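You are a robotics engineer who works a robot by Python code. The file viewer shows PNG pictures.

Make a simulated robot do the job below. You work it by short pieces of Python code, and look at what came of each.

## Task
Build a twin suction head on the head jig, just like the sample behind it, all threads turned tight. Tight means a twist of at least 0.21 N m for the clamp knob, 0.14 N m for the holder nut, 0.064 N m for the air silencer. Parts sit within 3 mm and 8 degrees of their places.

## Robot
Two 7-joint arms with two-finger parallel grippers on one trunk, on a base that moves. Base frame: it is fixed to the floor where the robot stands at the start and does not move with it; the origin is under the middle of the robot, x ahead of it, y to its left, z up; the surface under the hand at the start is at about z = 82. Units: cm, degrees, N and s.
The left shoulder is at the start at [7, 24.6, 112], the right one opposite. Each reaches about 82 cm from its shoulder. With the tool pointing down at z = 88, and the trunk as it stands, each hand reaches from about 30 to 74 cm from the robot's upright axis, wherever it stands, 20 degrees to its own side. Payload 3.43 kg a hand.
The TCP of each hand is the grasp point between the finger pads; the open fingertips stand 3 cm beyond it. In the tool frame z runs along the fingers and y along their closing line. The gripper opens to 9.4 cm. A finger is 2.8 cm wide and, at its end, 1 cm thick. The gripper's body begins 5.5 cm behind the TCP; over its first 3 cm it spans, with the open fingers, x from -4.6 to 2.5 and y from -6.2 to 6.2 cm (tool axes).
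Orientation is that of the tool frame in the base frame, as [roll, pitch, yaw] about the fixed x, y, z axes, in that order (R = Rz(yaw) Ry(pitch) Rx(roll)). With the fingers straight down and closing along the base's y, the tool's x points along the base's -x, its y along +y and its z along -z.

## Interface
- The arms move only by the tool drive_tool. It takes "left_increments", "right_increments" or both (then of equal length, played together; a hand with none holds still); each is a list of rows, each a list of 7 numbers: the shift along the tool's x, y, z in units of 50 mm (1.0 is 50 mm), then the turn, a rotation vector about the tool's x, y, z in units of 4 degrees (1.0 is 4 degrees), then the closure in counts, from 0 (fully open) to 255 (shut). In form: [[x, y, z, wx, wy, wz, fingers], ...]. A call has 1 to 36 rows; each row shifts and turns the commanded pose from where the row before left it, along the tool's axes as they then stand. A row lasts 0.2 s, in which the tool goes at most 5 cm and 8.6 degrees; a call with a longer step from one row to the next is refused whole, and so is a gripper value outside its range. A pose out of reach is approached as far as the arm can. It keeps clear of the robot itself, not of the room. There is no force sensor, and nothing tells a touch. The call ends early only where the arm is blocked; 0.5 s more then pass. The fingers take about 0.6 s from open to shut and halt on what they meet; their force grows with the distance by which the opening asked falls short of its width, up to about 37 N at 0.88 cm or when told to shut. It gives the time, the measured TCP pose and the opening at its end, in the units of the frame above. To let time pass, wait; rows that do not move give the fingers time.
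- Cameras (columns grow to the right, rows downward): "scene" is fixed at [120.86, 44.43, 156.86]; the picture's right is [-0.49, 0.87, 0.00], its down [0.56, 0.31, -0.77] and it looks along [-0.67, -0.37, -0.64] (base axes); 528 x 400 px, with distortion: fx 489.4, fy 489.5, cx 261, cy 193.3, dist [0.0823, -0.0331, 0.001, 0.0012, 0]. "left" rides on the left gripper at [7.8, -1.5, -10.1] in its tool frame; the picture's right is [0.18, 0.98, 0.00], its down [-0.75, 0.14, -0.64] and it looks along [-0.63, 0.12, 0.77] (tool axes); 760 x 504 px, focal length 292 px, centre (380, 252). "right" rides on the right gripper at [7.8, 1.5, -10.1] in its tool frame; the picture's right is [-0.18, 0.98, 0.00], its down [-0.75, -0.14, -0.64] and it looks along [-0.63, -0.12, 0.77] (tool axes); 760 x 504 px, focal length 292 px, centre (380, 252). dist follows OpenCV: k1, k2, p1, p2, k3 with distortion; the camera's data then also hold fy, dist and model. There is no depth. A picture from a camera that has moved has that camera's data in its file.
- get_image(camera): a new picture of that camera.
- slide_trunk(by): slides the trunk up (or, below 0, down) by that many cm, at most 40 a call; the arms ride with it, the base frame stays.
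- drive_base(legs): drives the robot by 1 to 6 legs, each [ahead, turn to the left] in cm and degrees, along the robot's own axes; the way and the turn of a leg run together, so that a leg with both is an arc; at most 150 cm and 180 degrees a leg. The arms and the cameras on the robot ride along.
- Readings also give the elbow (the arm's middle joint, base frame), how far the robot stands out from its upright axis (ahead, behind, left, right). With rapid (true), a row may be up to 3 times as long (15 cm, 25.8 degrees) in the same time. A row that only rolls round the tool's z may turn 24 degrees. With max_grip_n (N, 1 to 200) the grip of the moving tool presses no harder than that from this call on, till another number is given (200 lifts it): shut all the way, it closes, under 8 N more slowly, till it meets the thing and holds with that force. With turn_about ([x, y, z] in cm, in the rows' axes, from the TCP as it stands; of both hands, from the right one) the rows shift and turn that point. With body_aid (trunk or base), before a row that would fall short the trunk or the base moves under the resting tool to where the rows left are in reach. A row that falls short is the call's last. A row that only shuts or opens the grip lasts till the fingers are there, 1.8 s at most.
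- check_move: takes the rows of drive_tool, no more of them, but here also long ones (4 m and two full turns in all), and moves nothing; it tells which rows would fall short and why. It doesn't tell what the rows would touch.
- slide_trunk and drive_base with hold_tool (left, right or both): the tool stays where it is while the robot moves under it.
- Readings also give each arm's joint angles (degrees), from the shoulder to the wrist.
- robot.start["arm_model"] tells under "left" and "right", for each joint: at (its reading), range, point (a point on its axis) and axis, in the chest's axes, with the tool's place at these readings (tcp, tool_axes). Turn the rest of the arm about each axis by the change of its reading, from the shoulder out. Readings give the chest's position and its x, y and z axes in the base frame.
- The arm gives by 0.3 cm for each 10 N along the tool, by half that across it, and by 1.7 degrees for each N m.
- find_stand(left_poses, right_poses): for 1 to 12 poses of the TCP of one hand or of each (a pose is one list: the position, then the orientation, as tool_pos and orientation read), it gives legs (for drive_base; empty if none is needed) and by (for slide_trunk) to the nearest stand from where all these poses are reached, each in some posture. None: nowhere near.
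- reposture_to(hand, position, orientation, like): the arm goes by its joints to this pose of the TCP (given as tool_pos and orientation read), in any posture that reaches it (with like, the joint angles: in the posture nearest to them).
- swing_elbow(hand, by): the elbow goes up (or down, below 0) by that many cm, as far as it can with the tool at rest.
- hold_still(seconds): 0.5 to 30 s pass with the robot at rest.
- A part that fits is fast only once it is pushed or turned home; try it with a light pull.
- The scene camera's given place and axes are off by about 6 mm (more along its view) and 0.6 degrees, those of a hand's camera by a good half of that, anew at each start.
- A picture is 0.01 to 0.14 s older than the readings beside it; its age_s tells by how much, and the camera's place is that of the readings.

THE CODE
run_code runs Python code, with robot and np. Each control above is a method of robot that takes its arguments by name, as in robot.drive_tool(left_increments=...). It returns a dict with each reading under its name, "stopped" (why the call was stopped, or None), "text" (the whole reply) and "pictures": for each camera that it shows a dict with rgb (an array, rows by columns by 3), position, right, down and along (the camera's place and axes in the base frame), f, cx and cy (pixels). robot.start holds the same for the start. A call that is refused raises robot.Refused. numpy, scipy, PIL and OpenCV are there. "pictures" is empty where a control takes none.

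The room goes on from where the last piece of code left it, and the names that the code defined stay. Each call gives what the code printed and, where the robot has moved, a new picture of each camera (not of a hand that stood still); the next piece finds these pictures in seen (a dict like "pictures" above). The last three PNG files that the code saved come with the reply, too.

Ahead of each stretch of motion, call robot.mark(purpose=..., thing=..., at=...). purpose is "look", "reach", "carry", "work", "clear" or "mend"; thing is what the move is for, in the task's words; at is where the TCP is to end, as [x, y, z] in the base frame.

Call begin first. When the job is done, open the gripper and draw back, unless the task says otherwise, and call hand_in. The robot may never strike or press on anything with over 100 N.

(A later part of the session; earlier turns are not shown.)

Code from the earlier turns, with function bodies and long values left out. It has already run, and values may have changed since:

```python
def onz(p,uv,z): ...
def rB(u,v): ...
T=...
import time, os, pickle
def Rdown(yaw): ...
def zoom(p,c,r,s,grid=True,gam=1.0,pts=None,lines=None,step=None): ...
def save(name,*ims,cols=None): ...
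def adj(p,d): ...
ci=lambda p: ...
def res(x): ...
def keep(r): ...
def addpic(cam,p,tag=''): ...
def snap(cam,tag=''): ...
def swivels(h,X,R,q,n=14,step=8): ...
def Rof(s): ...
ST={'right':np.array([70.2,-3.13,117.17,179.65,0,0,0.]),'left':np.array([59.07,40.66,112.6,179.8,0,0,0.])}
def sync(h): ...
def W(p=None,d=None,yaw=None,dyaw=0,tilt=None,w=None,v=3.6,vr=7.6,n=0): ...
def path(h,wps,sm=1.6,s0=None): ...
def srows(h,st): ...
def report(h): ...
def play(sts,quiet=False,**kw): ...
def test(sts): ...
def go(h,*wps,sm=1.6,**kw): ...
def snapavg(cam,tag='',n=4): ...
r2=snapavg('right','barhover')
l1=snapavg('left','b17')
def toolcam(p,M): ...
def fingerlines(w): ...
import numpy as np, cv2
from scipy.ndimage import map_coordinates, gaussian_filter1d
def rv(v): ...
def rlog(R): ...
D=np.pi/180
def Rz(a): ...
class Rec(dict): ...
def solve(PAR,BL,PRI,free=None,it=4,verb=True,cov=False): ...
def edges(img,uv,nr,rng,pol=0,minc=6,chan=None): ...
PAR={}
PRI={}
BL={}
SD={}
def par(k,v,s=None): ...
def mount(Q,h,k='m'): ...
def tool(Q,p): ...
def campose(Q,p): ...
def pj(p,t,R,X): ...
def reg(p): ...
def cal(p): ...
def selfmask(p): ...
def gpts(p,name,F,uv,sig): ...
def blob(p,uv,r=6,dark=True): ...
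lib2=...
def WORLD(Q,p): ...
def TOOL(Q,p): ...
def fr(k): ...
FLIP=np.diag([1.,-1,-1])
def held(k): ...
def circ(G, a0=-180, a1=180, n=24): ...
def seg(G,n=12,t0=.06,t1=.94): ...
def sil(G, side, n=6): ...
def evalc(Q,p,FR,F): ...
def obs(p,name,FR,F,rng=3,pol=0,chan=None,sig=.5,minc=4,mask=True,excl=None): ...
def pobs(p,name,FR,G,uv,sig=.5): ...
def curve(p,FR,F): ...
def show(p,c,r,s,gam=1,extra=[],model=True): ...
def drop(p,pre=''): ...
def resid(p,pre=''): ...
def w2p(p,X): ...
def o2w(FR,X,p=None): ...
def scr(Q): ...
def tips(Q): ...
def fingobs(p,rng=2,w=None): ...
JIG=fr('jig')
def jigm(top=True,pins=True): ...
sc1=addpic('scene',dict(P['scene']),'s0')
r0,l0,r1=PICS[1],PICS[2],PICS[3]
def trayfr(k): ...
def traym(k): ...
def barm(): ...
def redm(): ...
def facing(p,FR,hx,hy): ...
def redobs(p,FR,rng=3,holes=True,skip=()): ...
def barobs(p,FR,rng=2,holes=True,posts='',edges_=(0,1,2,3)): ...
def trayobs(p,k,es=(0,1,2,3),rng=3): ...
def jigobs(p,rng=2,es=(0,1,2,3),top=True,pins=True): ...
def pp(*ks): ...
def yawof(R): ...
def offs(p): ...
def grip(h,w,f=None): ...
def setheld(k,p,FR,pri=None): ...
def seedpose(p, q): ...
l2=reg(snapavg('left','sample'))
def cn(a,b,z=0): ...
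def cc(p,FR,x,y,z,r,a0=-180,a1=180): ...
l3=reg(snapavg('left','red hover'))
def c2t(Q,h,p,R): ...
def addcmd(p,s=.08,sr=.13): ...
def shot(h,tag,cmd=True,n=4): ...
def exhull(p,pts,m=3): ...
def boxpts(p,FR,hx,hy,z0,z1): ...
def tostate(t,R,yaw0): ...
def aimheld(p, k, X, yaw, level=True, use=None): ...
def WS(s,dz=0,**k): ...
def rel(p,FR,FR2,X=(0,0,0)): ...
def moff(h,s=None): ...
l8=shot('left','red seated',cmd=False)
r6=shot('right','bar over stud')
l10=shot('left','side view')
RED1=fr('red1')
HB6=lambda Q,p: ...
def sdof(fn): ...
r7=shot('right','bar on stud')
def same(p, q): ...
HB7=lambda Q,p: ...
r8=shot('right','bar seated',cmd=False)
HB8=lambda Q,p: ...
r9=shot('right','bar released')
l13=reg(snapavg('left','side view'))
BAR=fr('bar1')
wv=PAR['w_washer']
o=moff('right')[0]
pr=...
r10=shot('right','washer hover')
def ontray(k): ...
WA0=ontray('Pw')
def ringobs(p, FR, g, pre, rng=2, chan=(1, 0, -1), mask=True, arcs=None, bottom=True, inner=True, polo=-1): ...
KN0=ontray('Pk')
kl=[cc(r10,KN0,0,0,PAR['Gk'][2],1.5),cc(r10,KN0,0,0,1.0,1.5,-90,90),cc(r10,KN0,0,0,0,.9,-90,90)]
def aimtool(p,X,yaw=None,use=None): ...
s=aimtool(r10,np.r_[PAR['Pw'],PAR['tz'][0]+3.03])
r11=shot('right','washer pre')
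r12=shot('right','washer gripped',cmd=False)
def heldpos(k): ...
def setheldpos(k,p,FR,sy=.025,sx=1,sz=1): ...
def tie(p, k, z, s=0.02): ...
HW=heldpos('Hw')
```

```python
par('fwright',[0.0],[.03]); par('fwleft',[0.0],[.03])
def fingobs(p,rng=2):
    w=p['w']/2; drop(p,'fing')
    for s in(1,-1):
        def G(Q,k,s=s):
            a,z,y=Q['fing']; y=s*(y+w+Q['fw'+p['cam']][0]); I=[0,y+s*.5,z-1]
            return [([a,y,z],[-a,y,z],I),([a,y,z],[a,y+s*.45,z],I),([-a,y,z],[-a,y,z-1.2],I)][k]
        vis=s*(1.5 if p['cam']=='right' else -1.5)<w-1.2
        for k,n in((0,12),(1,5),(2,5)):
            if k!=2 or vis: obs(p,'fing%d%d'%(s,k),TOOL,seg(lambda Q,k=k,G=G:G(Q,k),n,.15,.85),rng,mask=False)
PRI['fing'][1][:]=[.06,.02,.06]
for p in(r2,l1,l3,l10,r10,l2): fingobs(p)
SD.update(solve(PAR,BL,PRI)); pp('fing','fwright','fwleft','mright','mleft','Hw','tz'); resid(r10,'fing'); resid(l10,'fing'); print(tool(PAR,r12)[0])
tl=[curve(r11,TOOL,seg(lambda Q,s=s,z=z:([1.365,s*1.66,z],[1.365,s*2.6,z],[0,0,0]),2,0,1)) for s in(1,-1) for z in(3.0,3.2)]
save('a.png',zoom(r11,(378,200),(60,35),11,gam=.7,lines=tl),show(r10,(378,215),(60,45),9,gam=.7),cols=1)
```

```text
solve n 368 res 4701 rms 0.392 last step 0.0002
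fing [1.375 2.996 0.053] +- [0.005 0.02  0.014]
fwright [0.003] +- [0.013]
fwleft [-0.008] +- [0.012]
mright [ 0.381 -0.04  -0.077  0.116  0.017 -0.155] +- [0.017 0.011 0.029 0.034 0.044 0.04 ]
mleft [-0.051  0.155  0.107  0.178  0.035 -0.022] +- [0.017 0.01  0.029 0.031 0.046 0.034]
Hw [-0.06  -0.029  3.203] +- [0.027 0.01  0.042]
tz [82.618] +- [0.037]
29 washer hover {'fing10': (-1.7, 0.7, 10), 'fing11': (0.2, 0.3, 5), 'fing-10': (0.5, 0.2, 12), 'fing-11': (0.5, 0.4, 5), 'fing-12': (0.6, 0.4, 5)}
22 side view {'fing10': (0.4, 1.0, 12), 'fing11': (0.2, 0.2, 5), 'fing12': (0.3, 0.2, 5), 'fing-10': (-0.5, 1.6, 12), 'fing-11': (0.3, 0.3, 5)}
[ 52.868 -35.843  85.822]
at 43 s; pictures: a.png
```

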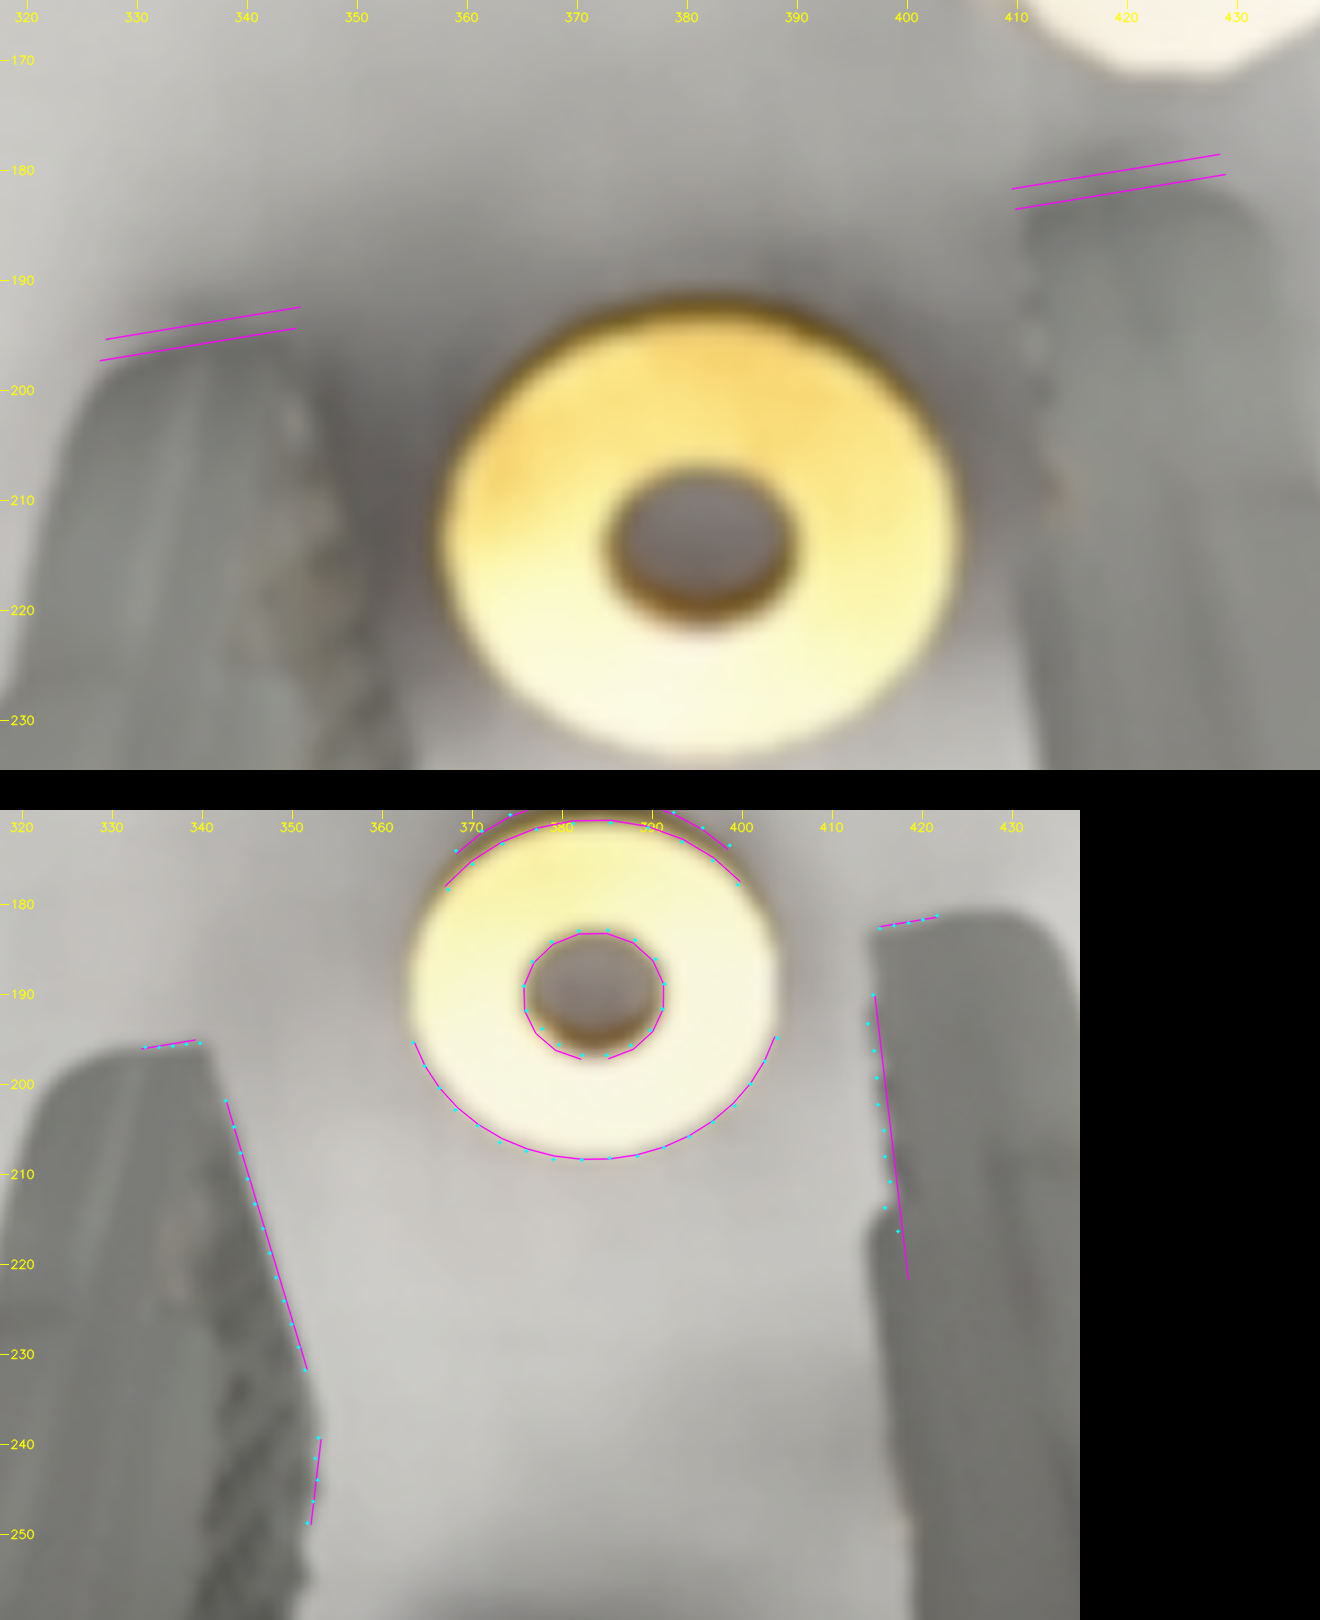

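```python
def fingobs(p,rng=2):
    w=p['w']/2; drop(p,'fing')
    for s in(1,-1):
        def G(Q,k,s=s):
            a,z,y=Q['fing']; y=s*(y+w+Q['fw'+p['cam']][0]); I=[0,y+s*.5,z-1]
            return [([a,y,z],[-a,y,z],I),([a,y,z],[a,y+s*.45,z],I),([-a,y,z],[-a,y,z-1.2],I)][k]
        vis=s*(1.5 if p['cam']=='right' else -1.5)<w-2.2
        for k,n in((0,12),(1,5),(2,5)):
            if k==1 or vis: obs(p,'fing%d%d'%(s,k),TOOL,seg(lambda Q,k=k,G=G:G(Q,k),n,.15,.85),rng,mask=False)
for p in(l10,r10): fingobs(p)
SD.update(solve(PAR,BL,PRI)); pp('fing','mright','mleft','Hw')
robot.mark(purpose='mend',thing='washer',at=[52.84,-35.97,85.65])
go('right',W(w=2.9,n=1),W(d=[-0.02,-0.08,-0.17],n=1),sm=1)
grip('right',1.95)
r13=shot('right','washer gripped',cmd=False)
setheldpos('Hw2',r13,WA0); HW=heldpos('Hw2'); tie(r13,'Hw2',lambda Q:Q['tz'][0])
for rg in(3,2):
    trayobs(r13,'trayR',rng=rg); ringobs(r13,HW,'Gw','wa',rg,mask=False,arcs=[(130,230)])
    SD.update(solve(PAR,BL,PRI))
pp('Hw2'); print(offs(r13),tool(PAR,r13)[0])
save('a.png',show(r12,(384,215),45,7),show(r13,(384,215),45,7))
```

```text
solve n 368 res 4679 rms 0.386 last step 0.0005
fing [1.379 2.997 0.069] +- [0.006 0.02  0.014]
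mright [ 0.408 -0.044 -0.122  0.127  0.014 -0.149] +- [0.018 0.011 0.031 0.034 0.044 0.039]
mleft [-0.023  0.16   0.063  0.2    0.027 -0.012] +- [0.019 0.01  0.031 0.031 0.046 0.035]
Hw [-0.034 -0.035  3.159] +- [0.027 0.01  0.044]
t=44.4 right cmd [ 52.764 -35.98   85.402 140.      0.133  -0.023] err [-0.024  0.19   0.318] rot [-0.13  0.02  0.2 ] w 2.89 q [131.1, 71.4, 31.5, 114.5, 70.8, 80.4, -127.4] 
t=44.9 right cmd [ 52.764 -35.98   85.402 140.      0.133  -0.023] err [-0.074  0.15   0.318] rot [-0.13  0.02  0.2 ] w 2.31 q [131.1, 71.5, 31.5, 114.4, 70.8, 80.4, -127.5] 
solve n 377 res 4766 rms 0.385 last step 0.0008
solve n 377 res 4766 rms 0.384 last step 0.0001
Hw2 [-0.076 -0.037  3.156] +- [0.027 0.01  0.044]
(array([0.001, 0.095, 0.413]), array([-0.161,  0.017,  0.155])) [ 52.765 -35.885  85.814]
at 45 s; pictures: scene, a.png
```

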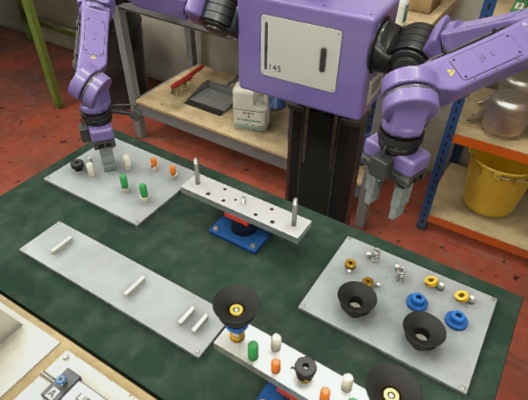

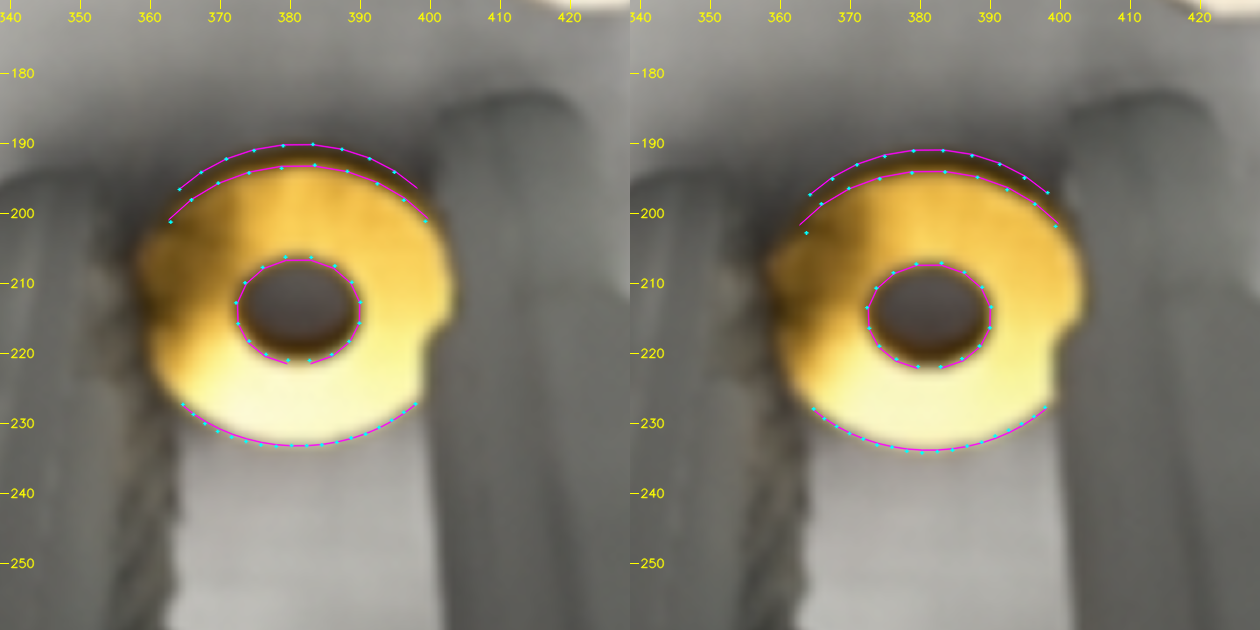

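```python
TIP=3.15
def aimpos(p,k,X,yaw=None,use=None):
    o,a=use or offs(p); h=p['cam']; yaw=ST[h][3]+a[2] if yaw is None else yaw; R=Rdown(yaw)
    return tostate(np.array(X)-R@PAR[k][:3]-o,rv(-a*D)@R,ST[h][3] if yaw is None else yaw)
def mix(p,w=.5):
    a,b=offs(p),moff(p['cam']); return (w*a[0]+(1-w)*b[0],w*a[1]+(1-w)*b[1])
for p in(r11,): BL.pop((p['id'],'cmd'),None)
SD.update(solve(PAR,BL,PRI)); pp('cright')
J=PAR['jig']; ZS=J[2]+PAR['stud'][1]
s=aimpos(r13,'Hw2',[J[0],J[1],ZS+0.5],176.6,use=(np.array([.08,.02,.17]),np.array([.1,0,-.1]))); print(s)
pr=path('right',[W(d=[0,0,5],v=2.5),W(p=[54,-14,101],yaw=160),W(p=[55,-1,101],yaw=172),WS(s,2.5),WS(s,v=1.0)])
print(len(pr),test({'right':pr}))
robot.mark(purpose='carry',thing='washer',at=[J[0],J[1],92.9])
play({'right':pr})
r14=shot('right','washer over stud'); l14=reg(snapavg('left','side view')); same(l14,l10)
ringobs(r14,HW,'Gw','wa',2,mask=False,arcs=[(130,230)],inner=False)
def cylpts(p,FR,r,z0,z1,c=(0,0)): return [o2w(FR,[c[0]+r*np.cos(b),c[1]+r*np.sin(b),z],p) for b in np.linspace(0,6.28,16) for z in(z0,z1)]
exhull(r14,cylpts(r14,HW,1.25,0,.3))
for rg in(4,2):
    barobs(r14,BAR,rg,edges_=(0,2),holes=['hD','hSL','hSR','hOL','hOR','hGL','hGR'])
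    SD.update(solve(PAR,BL,PRI))
print(offs(r14),sdof(lambda:rel(r14,HW,JIG)[0])); resid(r14)
save('a.png',show(r14,(380,200),(280,120),2.6,model=False)); save('b.png',show(r14,(384,205),45,7),zoom(l14,(70,230),(70,45),7))
```

```text
solve n 377 res 4760 rms 0.384 last step 0.0012
cright [ 0.069 -0.006  0.159  0.137 -0.021 -0.05 ] +- [0.044 0.046 0.046 0.07  0.073 0.067]
[ 54.956   4.435  95.037 176.7    -0.1    -0.   ]
19 every row is in reach
t=49.1 right cmd [ 54.956   4.435  95.037 176.7    -0.1    -0.   ] err [ 0.104 -0.015  0.023] rot [0.   0.01 0.2 ] w 2.27 q [116.4, 6.4, 65.2, 89.9, 93.5, 84.0, -128.5] 
solve n 389 res 4930 rms 0.393 last step 0.0008
solve n 389 res 4930 rms 0.392 last step 0.0002
(array([0.131, 0.045, 0.072]), array([ 0.05 , -0.053,  0.162])) (array([0.077, 0.033, 5.072]), array([0.026, 0.027, 0.042]))
33 washer over stud {'camread': (0.1, 0.5, 6), 'cmd': (0.2, 0.8, 6), 'waTo0': (0.2, 1.4, 18), 'waTn': (0.8, 0.3, 10), 'waB': (0.6, 0.4, 10), 'barE0': (-0.1, 0.2, 30), 'barE2': (-0.3, 0.3, 18), 'barhSL': (0.4, 0.3, 16), 'barhSR': (0.6, 0.2, 16), 'barhOL': (0.5, 0.1, 2), 'barhGL': (-0.3, 0.3, 16), 'barhGR': (-0.0, 0.2, 16)}
at 49 s; pictures: scene, right, a.png, b.png
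```

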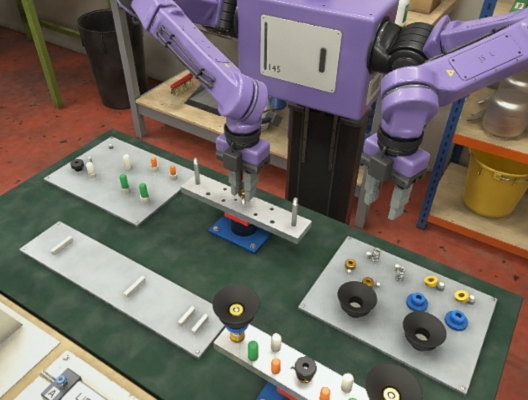

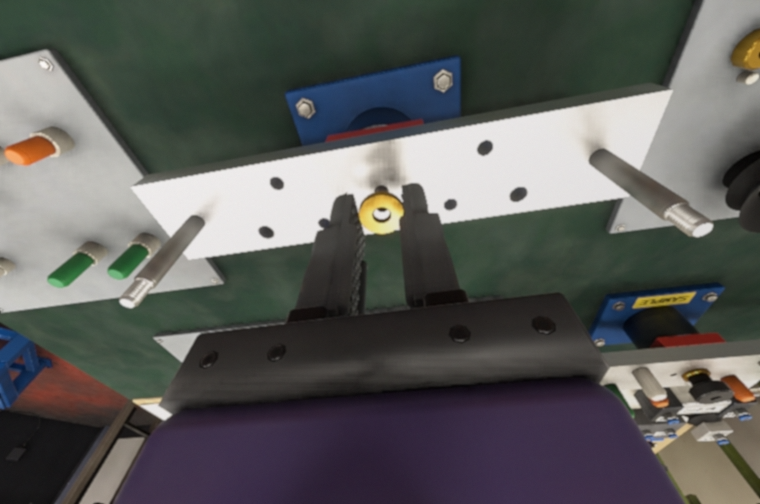

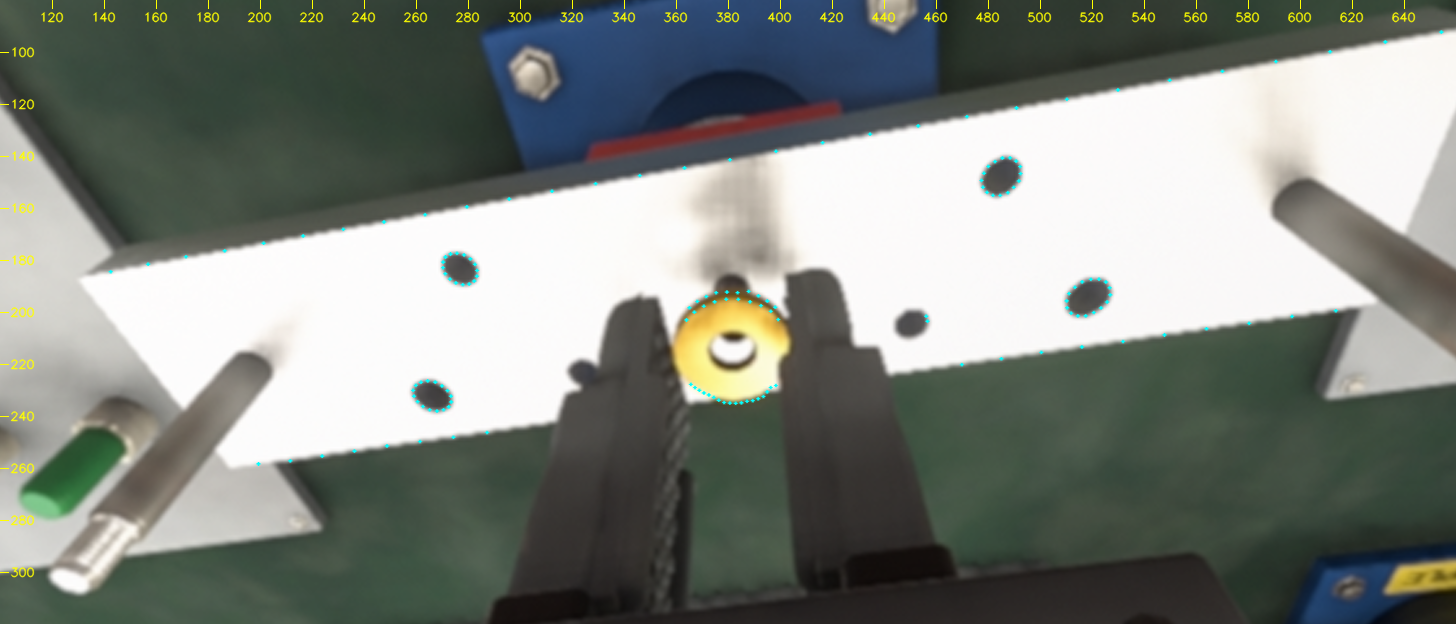

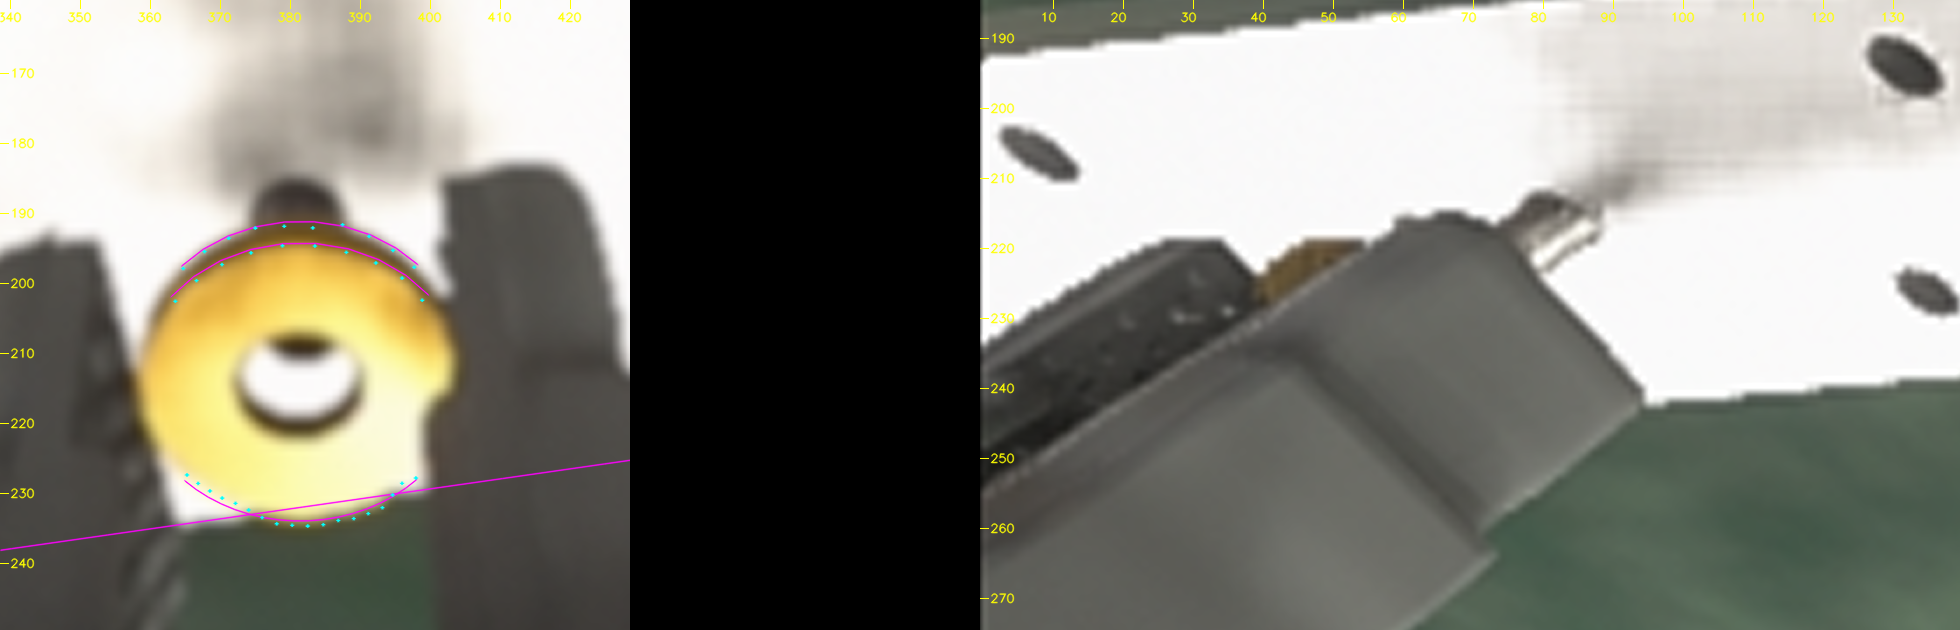

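```python
drop(r14,'waTo')
def postobs(p,FR,t,rng=2,z0=.4,z1=5.0):
    s=1 if t=='L' else -1
    for sd in(1,-1): obs(p,'barP%s%d'%(t,sd),FR,sil(lambda Q:(0,s*Q['barG'][3],z0,z1,Q['barG'][5]),sd,12),rng,sig=.6)
def barall(p,rng=2,posts='LR',holes=('hSL','hSR','hOL','hOR','hGL','hGR'),edges_=(0,1,2,3)):
    old=p.get('excl')
    for t in posts: postobs(p,BAR,t,rng)
    if old is not None: p['excl']=old.copy()
    for s in(1,-1): exhull(p,cylpts(p,BAR,.55,0,6.8,(0,s*12)),2)
    barobs(p,BAR,rng,edges_=edges_,holes=list(holes))
    exhull(p,[o2w(BAR,[a*2.95,b*14.5,z]) for a in(1,-1) for b in(1,-1) for z in(0,-1.6)],2); exhull(p,boxpts(p,RED1,2.9,2.9,0,-1.2),2)
    jigobs(p,rng,pins=False,top=False)
    if old is None: p.pop('excl')
    else: p['excl']=old
barall(r14); SD.update(solve(PAR,BL,PRI)); pp('barG','bar1','jig','hS','hO','hG'); print(offs(r14),sdof(lambda:rel(r14,HW,JIG)[0]))
J=PAR['jig']; ZB=PAR['bar1'][2]
s=aimpos(r14,'Hw2',[J[0],J[1],ZB+0.02],use=mix(r14)); print(s)
go('right',WS(s,1.9,v=.5,n=1),WS(s,1.2,v=.5),WS(s,v=0.7),sm=1)
r15=shot('right','washer seated',cmd=False)
exhull(r15,cylpts(r15,HW,1.25,0,.3))
for rg in(3,2): barall(r15,rg); SD.update(solve(PAR,BL,PRI))
print(offs(r15),rel(r15,HW,BAR)[0])
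save('a.png',show(r15,(384,215),60,7,model=False))
```

```text
solve n 389 res 4995 rms 0.388 last step 0.0002
barG [ 2.93  14.541  1.568 12.006  6.727  0.482] +- [0.004 0.015 0.018 0.013 0.166 0.003]
bar1 [55.143  4.396 89.747 -3.387 -0.006  0.06 ] +- [0.018 0.021 0.039 0.052 0.059 0.087]
jig [55.11   4.42  86.864 -3.381] +- [0.017 0.019 0.039 0.053]
hS [-1.604  5.907  0.401] +- [0.004 0.007 0.002]
hO [1.602 4.002 0.395] +- [0.003 0.006 0.002]
hG [1.597 8.007 0.469] +- [0.008 0.011 0.005]
(array([0.13 , 0.005, 0.064]), array([ 0.014, -0.071,  0.163])) (array([ 0.077, -0.025,  5.062]), array([0.023, 0.016, 0.039]))
[ 54.909   4.471  92.842 176.7    -0.054   0.052]
t=50.7 right cmd [ 54.909   4.471  92.842 176.7    -0.054   0.052] err [0.161 0.019 0.178] rot [-0.07 -0.45  0.2 ] w 2.29 q [114.4, 5.9, 64.2, 90.0, 92.3, 81.7, -126.7] 
solve n 395 res 5200 rms 0.39 last step 0.0004
solve n 395 res 5198 rms 0.389 last step 0.0002
(array([ 0.207, -0.01 ,  0.189]), array([-0.052, -0.393,  0.096])) [0.09  0.027 0.11 ]
at 51 s; pictures: scene, right, a.png
```

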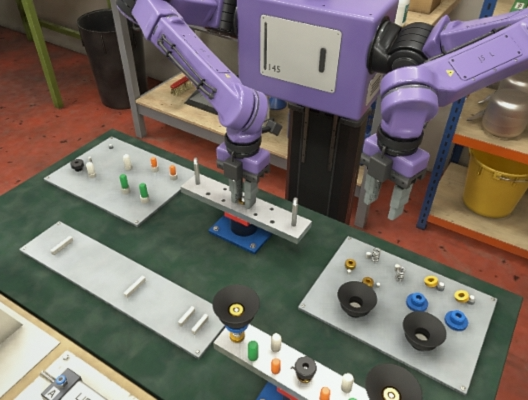

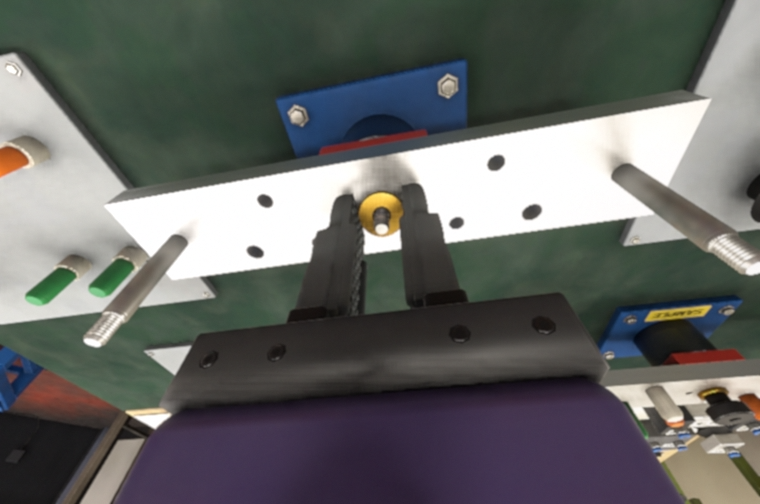

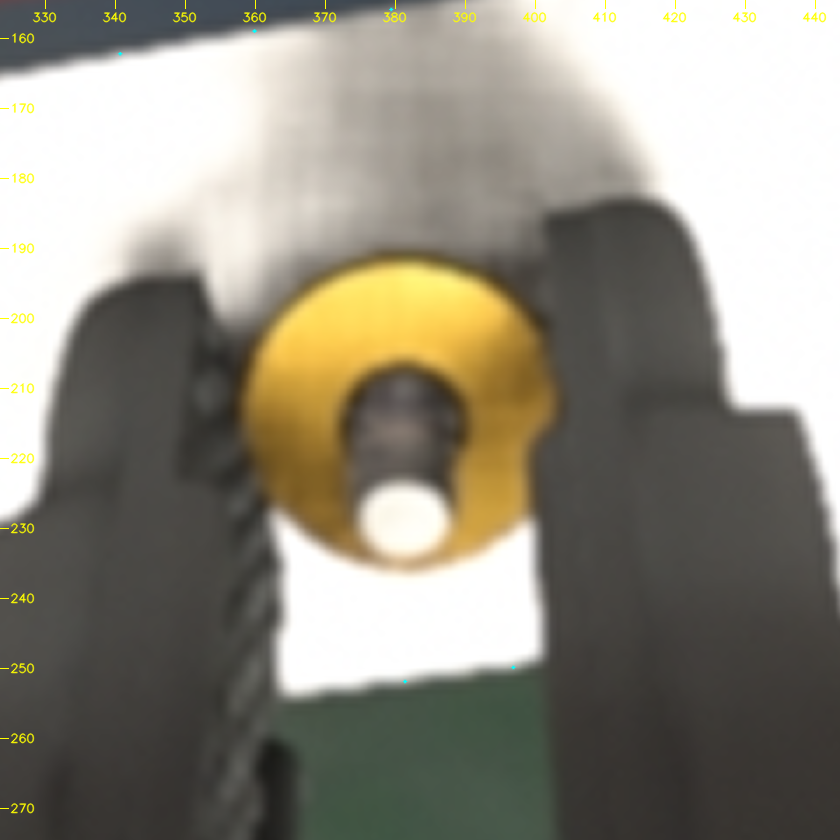

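```python
print(w2p(r15,o2w(JIG,[0,0,PAR['stud'][1]])), w2p(r8,o2w(JIG,[0,0,PAR['stud'][1]])), w2p(l8,o2w(JIG,[0,0,PAR['stud'][1]])))
robot.mark(purpose='clear',thing='washer',at=[55.1,4.4,93])
grip('right',3.3)
r16=shot('right','washer released')
for rg in(3,2): barall(r16,rg); SD.update(solve(PAR,BL,PRI))
print(offs(r16))
ln=lambda p:[cc(p,JIG,0,0,PAR['stud'][1],.36),cc(p,JIG,0,0,PAR['bar1'][2]-PAR['jig'][2]+.3,1.24)]
save('a.png',zoom(r16,(382,215),35,9,lines=ln(r16)),zoom(r15,(382,215),35,9,lines=ln(r15)),zoom(r9,(382,235),35,9,lines=ln(r9)[:1]),zoom(l8,(378,245),35,9,lines=ln(l8)[:1]),cols=2)
```

```text
[380.945 228.402] [381.415 249.072] [374.805 265.258]
t=51.3 right cmd [ 54.909   4.471  92.842 176.7    -0.054   0.052] err [0.041 0.099 0.008] rot [ 0.25 -0.16  0.1 ] w 3.31 q [114.1, 6.2, 64.3, 90.3, 92.3, 81.3, -126.5] 
solve n 401 res 5407 rms 0.39 last step 0.0003
solve n 401 res 5406 rms 0.389 last step 0.0002
(array([0.061, 0.052, 0.059]), array([ 0.32 , -0.16 ,  0.086]))
at 51 s; pictures: scene, right, a.png
```

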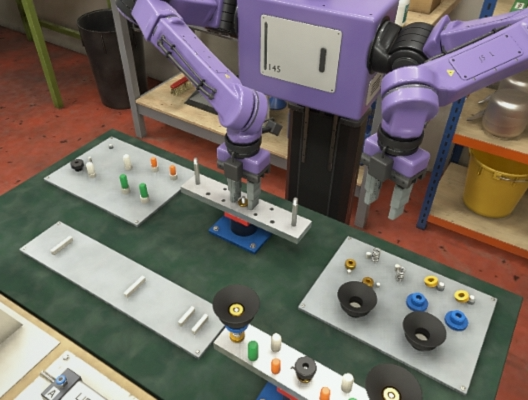

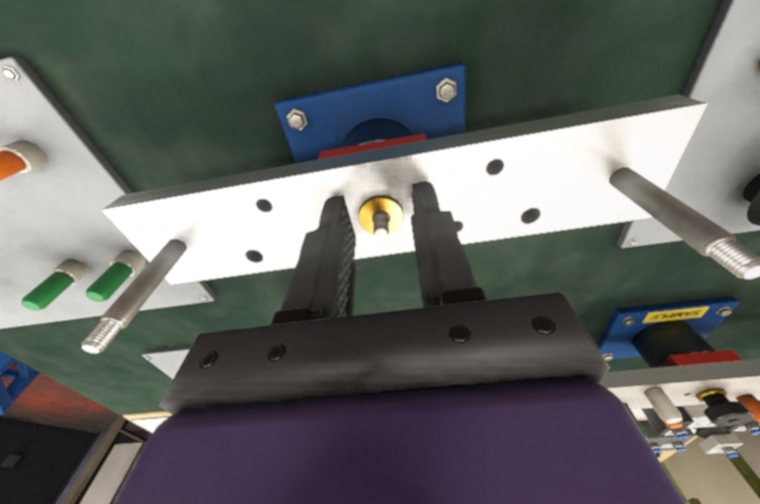

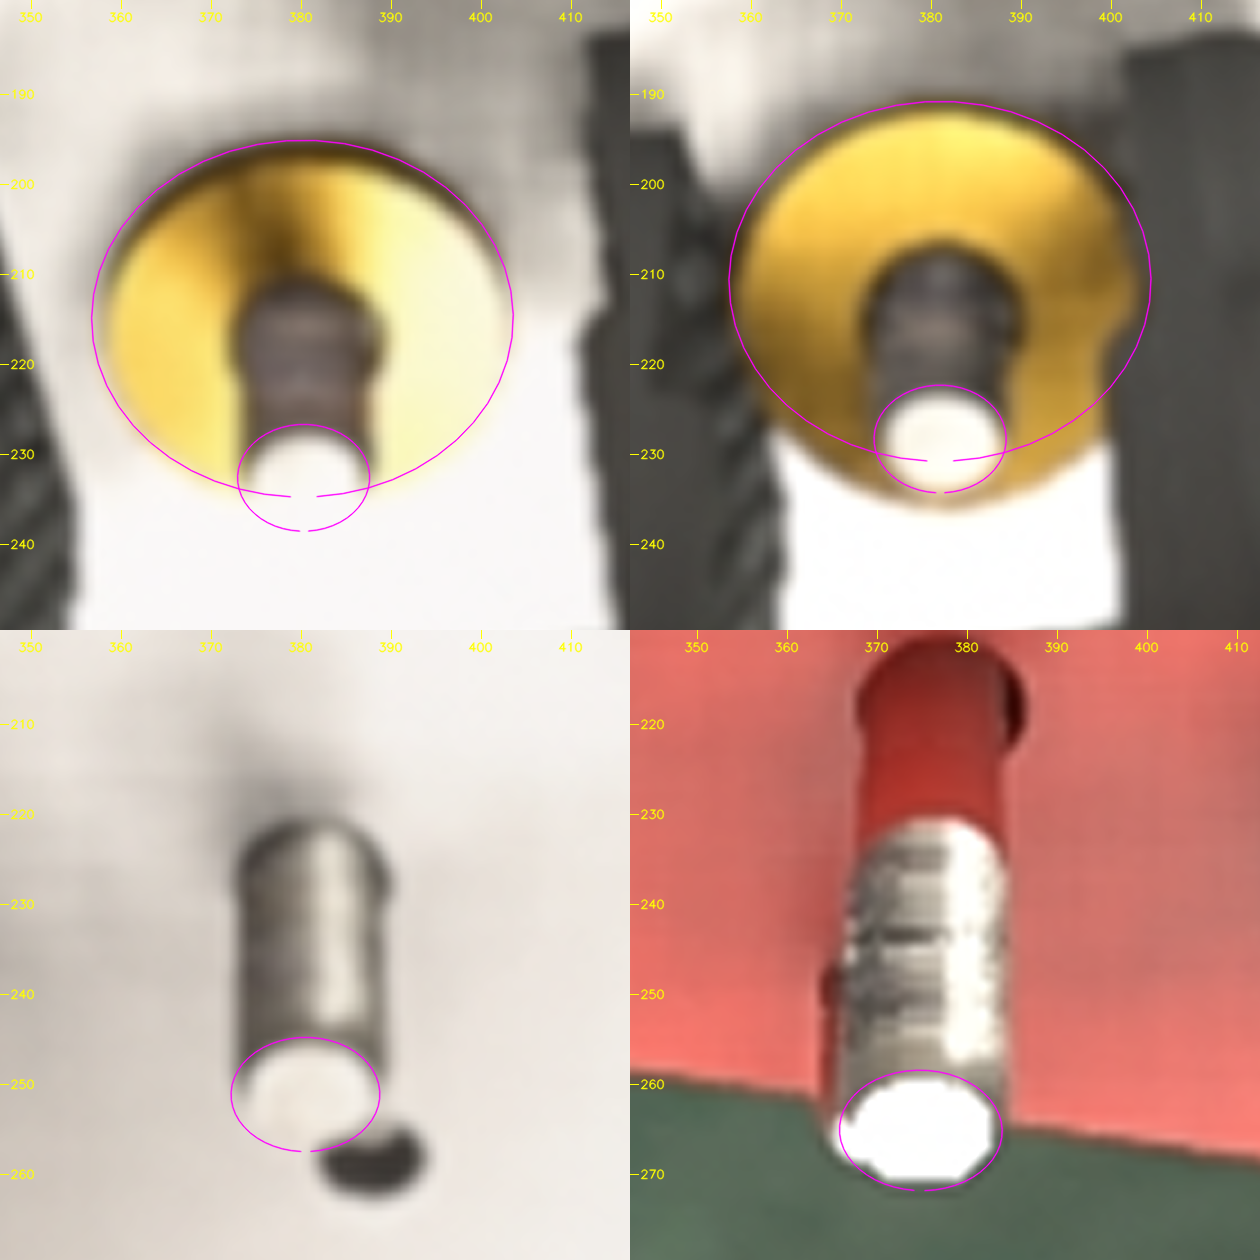

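```python
for h in('right','left','scene'): par('b'+h,[0,0],[.5,.5])
def mkblock(p,FR,F,idx,e,n,sig):
    g=p['imf'].mean(2); smp=lambda q:map_coordinates(g,[q[:,1],q[:,0]],order=1,mode='nearest')
    a,b=smp(e-2.5*n),smp(e+2.5*n); s=np.tanh((a-b)/70); sat=np.clip((np.maximum(a,b)-215)/35,0,1); bk='b'+p['cam']
    def f(Q):
        tl,Rl,X,I=evalc(Q,p,FR,F); B=Q[bk]; return (((pj(p,tl,Rl,X[idx])-e)*n).sum(1)+s*(B[0]+B[1]*sat))/sig
    f.edge=True; return f
src=lib2[lib2.index('def obs('):lib2.index('def pobs(')]
src=src[:src.index('    def f(Q):')]+"    BL[key]=(mkblock(p,FR,F,idx,e,n,sig),1.5); VIS[key]=(FR,F,e); return len(idx)\n"
exec(src)
for k,(f,rob) in list(BL.items()):
    if f.__closure__:
        cv={n_:c.cell_contents for n_,c in zip(f.__code__.co_freevars,f.__closure__)}
        if {'idx','e','n','sig'}<=set(cv): BL[k]=(mkblock(cv['p'],cv['FR'],cv['F'],cv['idx'],cv['e'],cv['n'],cv['sig']),rob)
for p,uv in((r15,(381.2,228.9)),(l8,(374.6,265.3))): pobs(p,'ptstud',JIG,lambda Q:(0,0,Q['stud'][1]),uv,.4)
t0=time.time(); SD.update(solve(PAR,BL,PRI,it=6)); print(time.time()-t0)
pp('bright','bleft','bscene','mright','mleft','fing','tz','trayR','trayL','jig','jigG','stud','bar1','barG','red1','redG','hC','hD','hS','hO','hG','Gw','Hw2','smp','sz','cright','cleft')
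print(rel(r14,HW,JIG)[0],[np.round(offs(p)[0],3) for p in(r6,r7,r9,r10,r14,r16)])
```

```text
solve n 407 res 5410 rms 0.335 last step 0.0009
9.906963348388672
bright [0.409 0.219] +- [0.043 0.046]
bleft [0.192 0.189] +- [0.039 0.049]
bscene [0.166 0.051] +- [0.054 0.415]
mright [ 0.392 -0.043 -0.079  0.134 -0.035 -0.129] +- [0.017 0.01  0.031 0.031 0.04  0.038]
mleft [-0.037  0.159  0.1    0.188 -0.01  -0.021] +- [0.018 0.01  0.031 0.031 0.046 0.034]
fing [1.376 2.997 0.057] +- [0.005 0.02  0.014]
tz [82.649] +- [0.036]
trayR [ 54.048 -30.598  -3.373  10.966  14.98 ] +- [0.023 0.03  0.047 0.014 0.017]
trayL [58.175 39.334 -3.4   10.967 14.97 ] +- [0.027 0.029 0.048 0.013 0.015]
jig [55.125  4.415 86.858 -3.388] +- [0.016 0.017 0.039 0.049]
jigG [ 4.964  5.976 -4.049  2.947] +- [0.006 0.006 0.017 0.005]
stud [0.378 4.691 2.007 0.28  2.536] +- [0.009 0.028 0.039 0.026 0.09 ]
bar1 [55.158  4.377 89.718 -3.4   -0.013  0.073] +- [0.016 0.018 0.037 0.045 0.046 0.069]
barG [ 2.9   14.506  1.602 12.005  6.738  0.501] +- [0.004 0.014 0.018 0.012 0.167 0.002]
red1 [55.174  4.395 88.087 -3.71 ] +- [0.019 0.025 0.049 0.154]
redG [2.89  2.903 1.137 0.454 0.353] +- [0.005 0.007 0.014 0.005 0.005]
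hC [0.436] +- [0.004]
hD [2.001 0.329] +- [0.005 0.004]
hS [-1.602  5.903  0.425] +- [0.003 0.006 0.002]
hO [1.6   4.001 0.422] +- [0.003 0.005 0.002]
hG [1.599 8.007 0.518] +- [0.006 0.009 0.004]
Gw [1.206 0.488 0.367] +- [0.005 0.005 0.016]
Hw2 [-0.053 -0.032  3.154] +- [0.025 0.009 0.043]
smp [83.748 31.815 89.675 -3.411] +- [0.035 0.031 0.059 0.094]
sz [6.849 3.32  2.333 2.639 2.4  ] +- [   0.053    0.059    0.06     0.068 1000.   ]
cright [ 0.085  0.001  0.109  0.127 -0.07  -0.007] +- [0.036 0.038 0.039 0.059 0.061 0.058]
cleft [ 0.057  0.044  0.038 -0.087  0.022 -0.087] +- [0.042 0.04  0.043 0.065 0.066 0.068]
[ 0.011 -0.028  5.088] [array([0.105, 0.078, 0.191]), array([0.06 , 0.013, 0.236]), array([ 0.094, -0.084,  0.096]), array([ 0.067, -0.058,  0.018]), array([ 0.122, -0.008,  0.064]), array([0.06 , 0.05 , 0.061])]
at 51 s; pictures: none, as the robot has not moved
```

```python
par('barG',[2.9,14.5,1.6,12.0,6.75,0.5],[.002,.005,.005,.003,.2,.002])
par('hS',[-1.6,5.9,.425],[.002,.003,.01]); par('hO',[1.6,4,.425],[.002,.002,.01]); par('hG',[1.6,8,.52],[.002,.002,.01]); par('hD',[2,.33],[.002,.01])
SD.update(solve(PAR,BL,PRI))
def loc(*ps,extra=(),it=3):
    # quick solve: only these pictures' poses and the named parameters
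    fs={'p%d'%p['id'] for p in ps}|set(extra); ids={p['id'] for p in ps}
    bl=BL if extra else {k:v for k,v in BL.items() if k[0] in ids}
    SD.update(solve(PAR,bl,PRI,free=lambda k:k in fs,it=it,verb=False))
print(onz(cal(r0),rB(386,529),83.6))
o=np.array([.07,-.05,.03]); K=PAR['Pk']
pr=path('right',[W(d=[0,0,7.8],v=3),W(p=[55.5,-13,101],yaw=160,tilt=[0,0],w=4.3),W(p=np.r_[K,93]-o,yaw=122),W(p=np.r_[K,90]-o,yaw=120,v=2),W(p=np.r_[K,88.9]-o,v=.7)])
print(len(pr),test({'right':pr}))
robot.mark(purpose='reach',thing='clamp knob',at=[K[0],K[1],86.7])
play({'right':pr})
r17=shot('right','knob hover')
for rg in(4,2): trayobs(r17,'trayR',rng=rg); loc(r17)
print(offs(r17)); resid(r17)
kl=[cc(r17,KN0,0,0,PAR['Gk'][2],1.5),cc(r17,KN0,0,0,1.0,1.5,-90,90),cc(r17,KN0,0,0,0,.9,-90,90),cc(r17,KN0,0,0,PAR['Gk'][2],.4)]
save('a.png',zoom(r17,(381,195),50,8,gam=.6,lines=kl))
```

```text
solve n 407 res 5410 rms 0.335 last step 0.0002
[ 53.36  -41.495  83.6  ]
21 every row is in reach
t=55.8 right cmd [ 57.341 -41.577  88.87  120.      0.      0.   ] err [ 0.059 -0.083 -0.08 ] rot [0.17 0.1  0.3 ] w 4.28 q [131.1, 68.8, 34.0, 100.0, 77.0, 84.7, -122.6] 
(array([ 0.117, -0.089, -0.04 ]), array([0.168, 0.04 , 0.237]))
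37 knob hover {'camread': (0.1, 0.3, 6), 'cmd': (0.4, 1.0, 6), 'trayR0': (-0.1, 0.0, 5), 'trayR2': (0.0, 0.1, 9), 'trayR3': (0.0, 0.2, 19)}
at 56 s; pictures: scene, right, a.png
```

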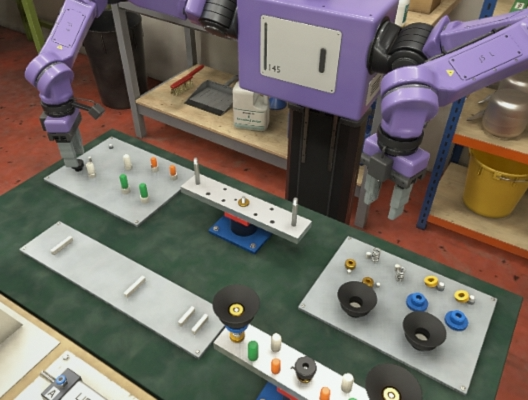

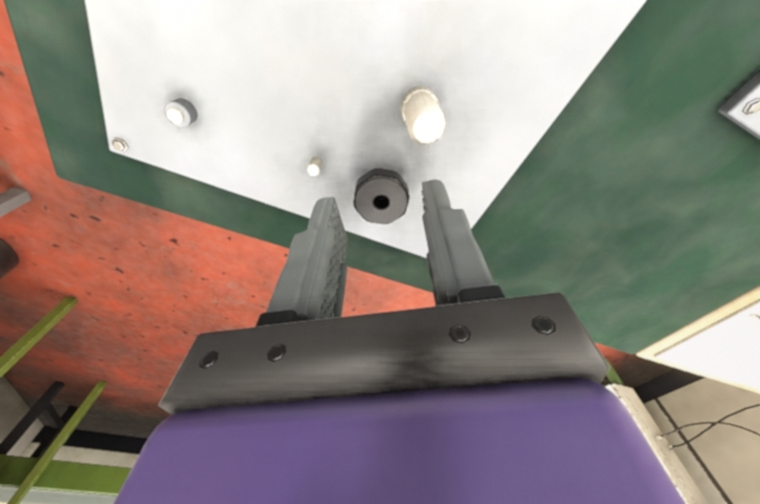

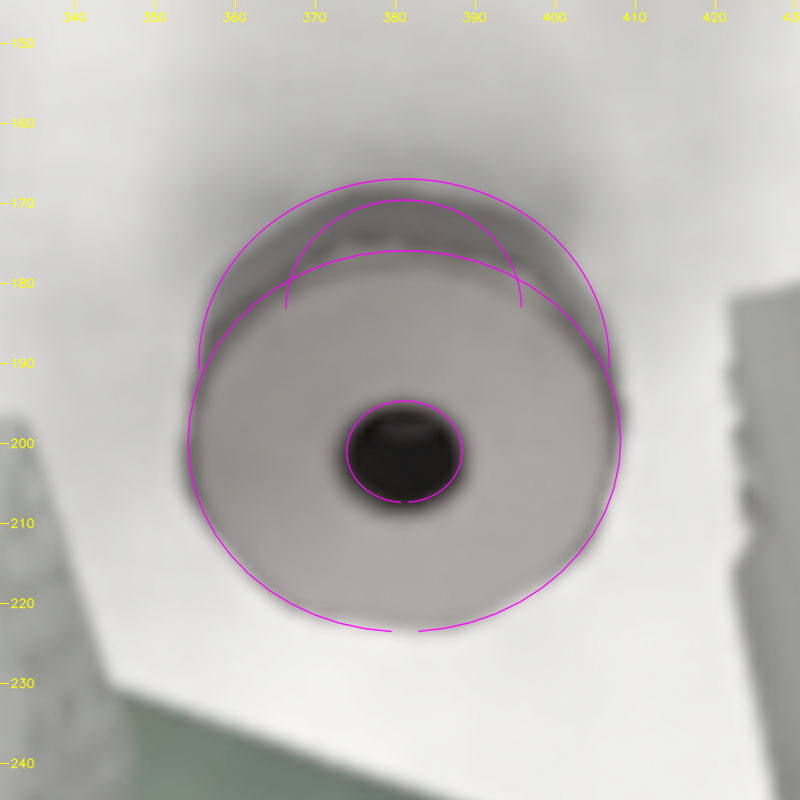

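```python
PAR['Gk'][1]=.42
def knobobs(p,FR,rng=2,mask=True):
    obs(p,'knI',FR,circ(lambda Q:(0,0,Q['Gk'][2],Q['Gk'][1]),n=20),rng,pol=1,mask=mask,sig=.4)
for it in range(2):
    knobobs(r17,KN0); knobobs(r10,KN0); loc(r17,extra=['Pk','Gk'])
pp('Pk','Gk')
s=aimtool(r17,np.r_[PAR['Pk'],PAR['tz'][0]+TIP+0.85],use=(offs(r17)[0]+[0,0,.03],offs(r17)[1])); print(s)
go('right',WS(s,v=1.0,w=3.9),sm=1.2)
r18=shot('right','knob pre')
grip('right',2.35)
r19=shot('right','knob gripped',cmd=False)
setheldpos('Hk',r19,KN0); HK=heldpos('Hk'); tie(r19,'Hk',lambda Q:Q['tz'][0])
for rg in(3,2):
    for p in(r18,r19): trayobs(p,'trayR',rng=rg)
    knobobs(r18,KN0,rg); knobobs(r19,HK,rg,mask=False); loc(r18,r19,extra=['Pk','Gk','Hk'])
SD.update(solve(PAR,BL,PRI))
pp('Pk','Gk','Hk'); print(offs(r18),offs(r19))
save('a.png',show(r18,(381,220),45,7,gam=.6),show(r19,(381,220),45,7,gam=.6))
```

```text
Pk [ 57.406 -41.644] +- [0.016 0.025]
Gk [1.5   0.464 2.217 1.    0.9  ] +- [0.2   0.005 0.031 0.3   0.2  ]
[ 57.287 -41.552  86.664 120.     -0.172  -0.046]
t=57.0 right cmd [ 57.287 -41.552  86.664 120.     -0.172  -0.046] err [ 0.043 -0.008  0.076] rot [-0.04 -0.19  0.2 ] w 3.93 q [127.9, 68.1, 34.1, 99.9, 77.0, 80.8, -120.3] 
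t=57.9 right cmd [ 57.287 -41.552  86.664 120.     -0.172  -0.046] err [ 0.083 -0.148 -0.094] rot [-0.04 -0.19  0.2 ] w 3.07 q [127.9, 68.3, 34.0, 100.0, 76.9, 80.8, -120.3] 
solve n 428 res 5604 rms 0.336 last step 0.0007
Pk [ 57.39  -41.639] +- [0.026 0.037]
Gk [1.5   0.468 2.228 1.    0.9  ] +- [0.2   0.004 0.037 0.3   0.2  ]
Hk [-0.048 -0.016  3.982] +- [0.035 0.009 0.041]
(array([ 0.158, -0.025,  0.023]), array([-0.045, -0.13 ,  0.16 ])) (array([ 0.11, -0.06, -0.03]), array([-0.05 , -0.156,  0.168]))
at 58 s; pictures: scene, right, a.png
```

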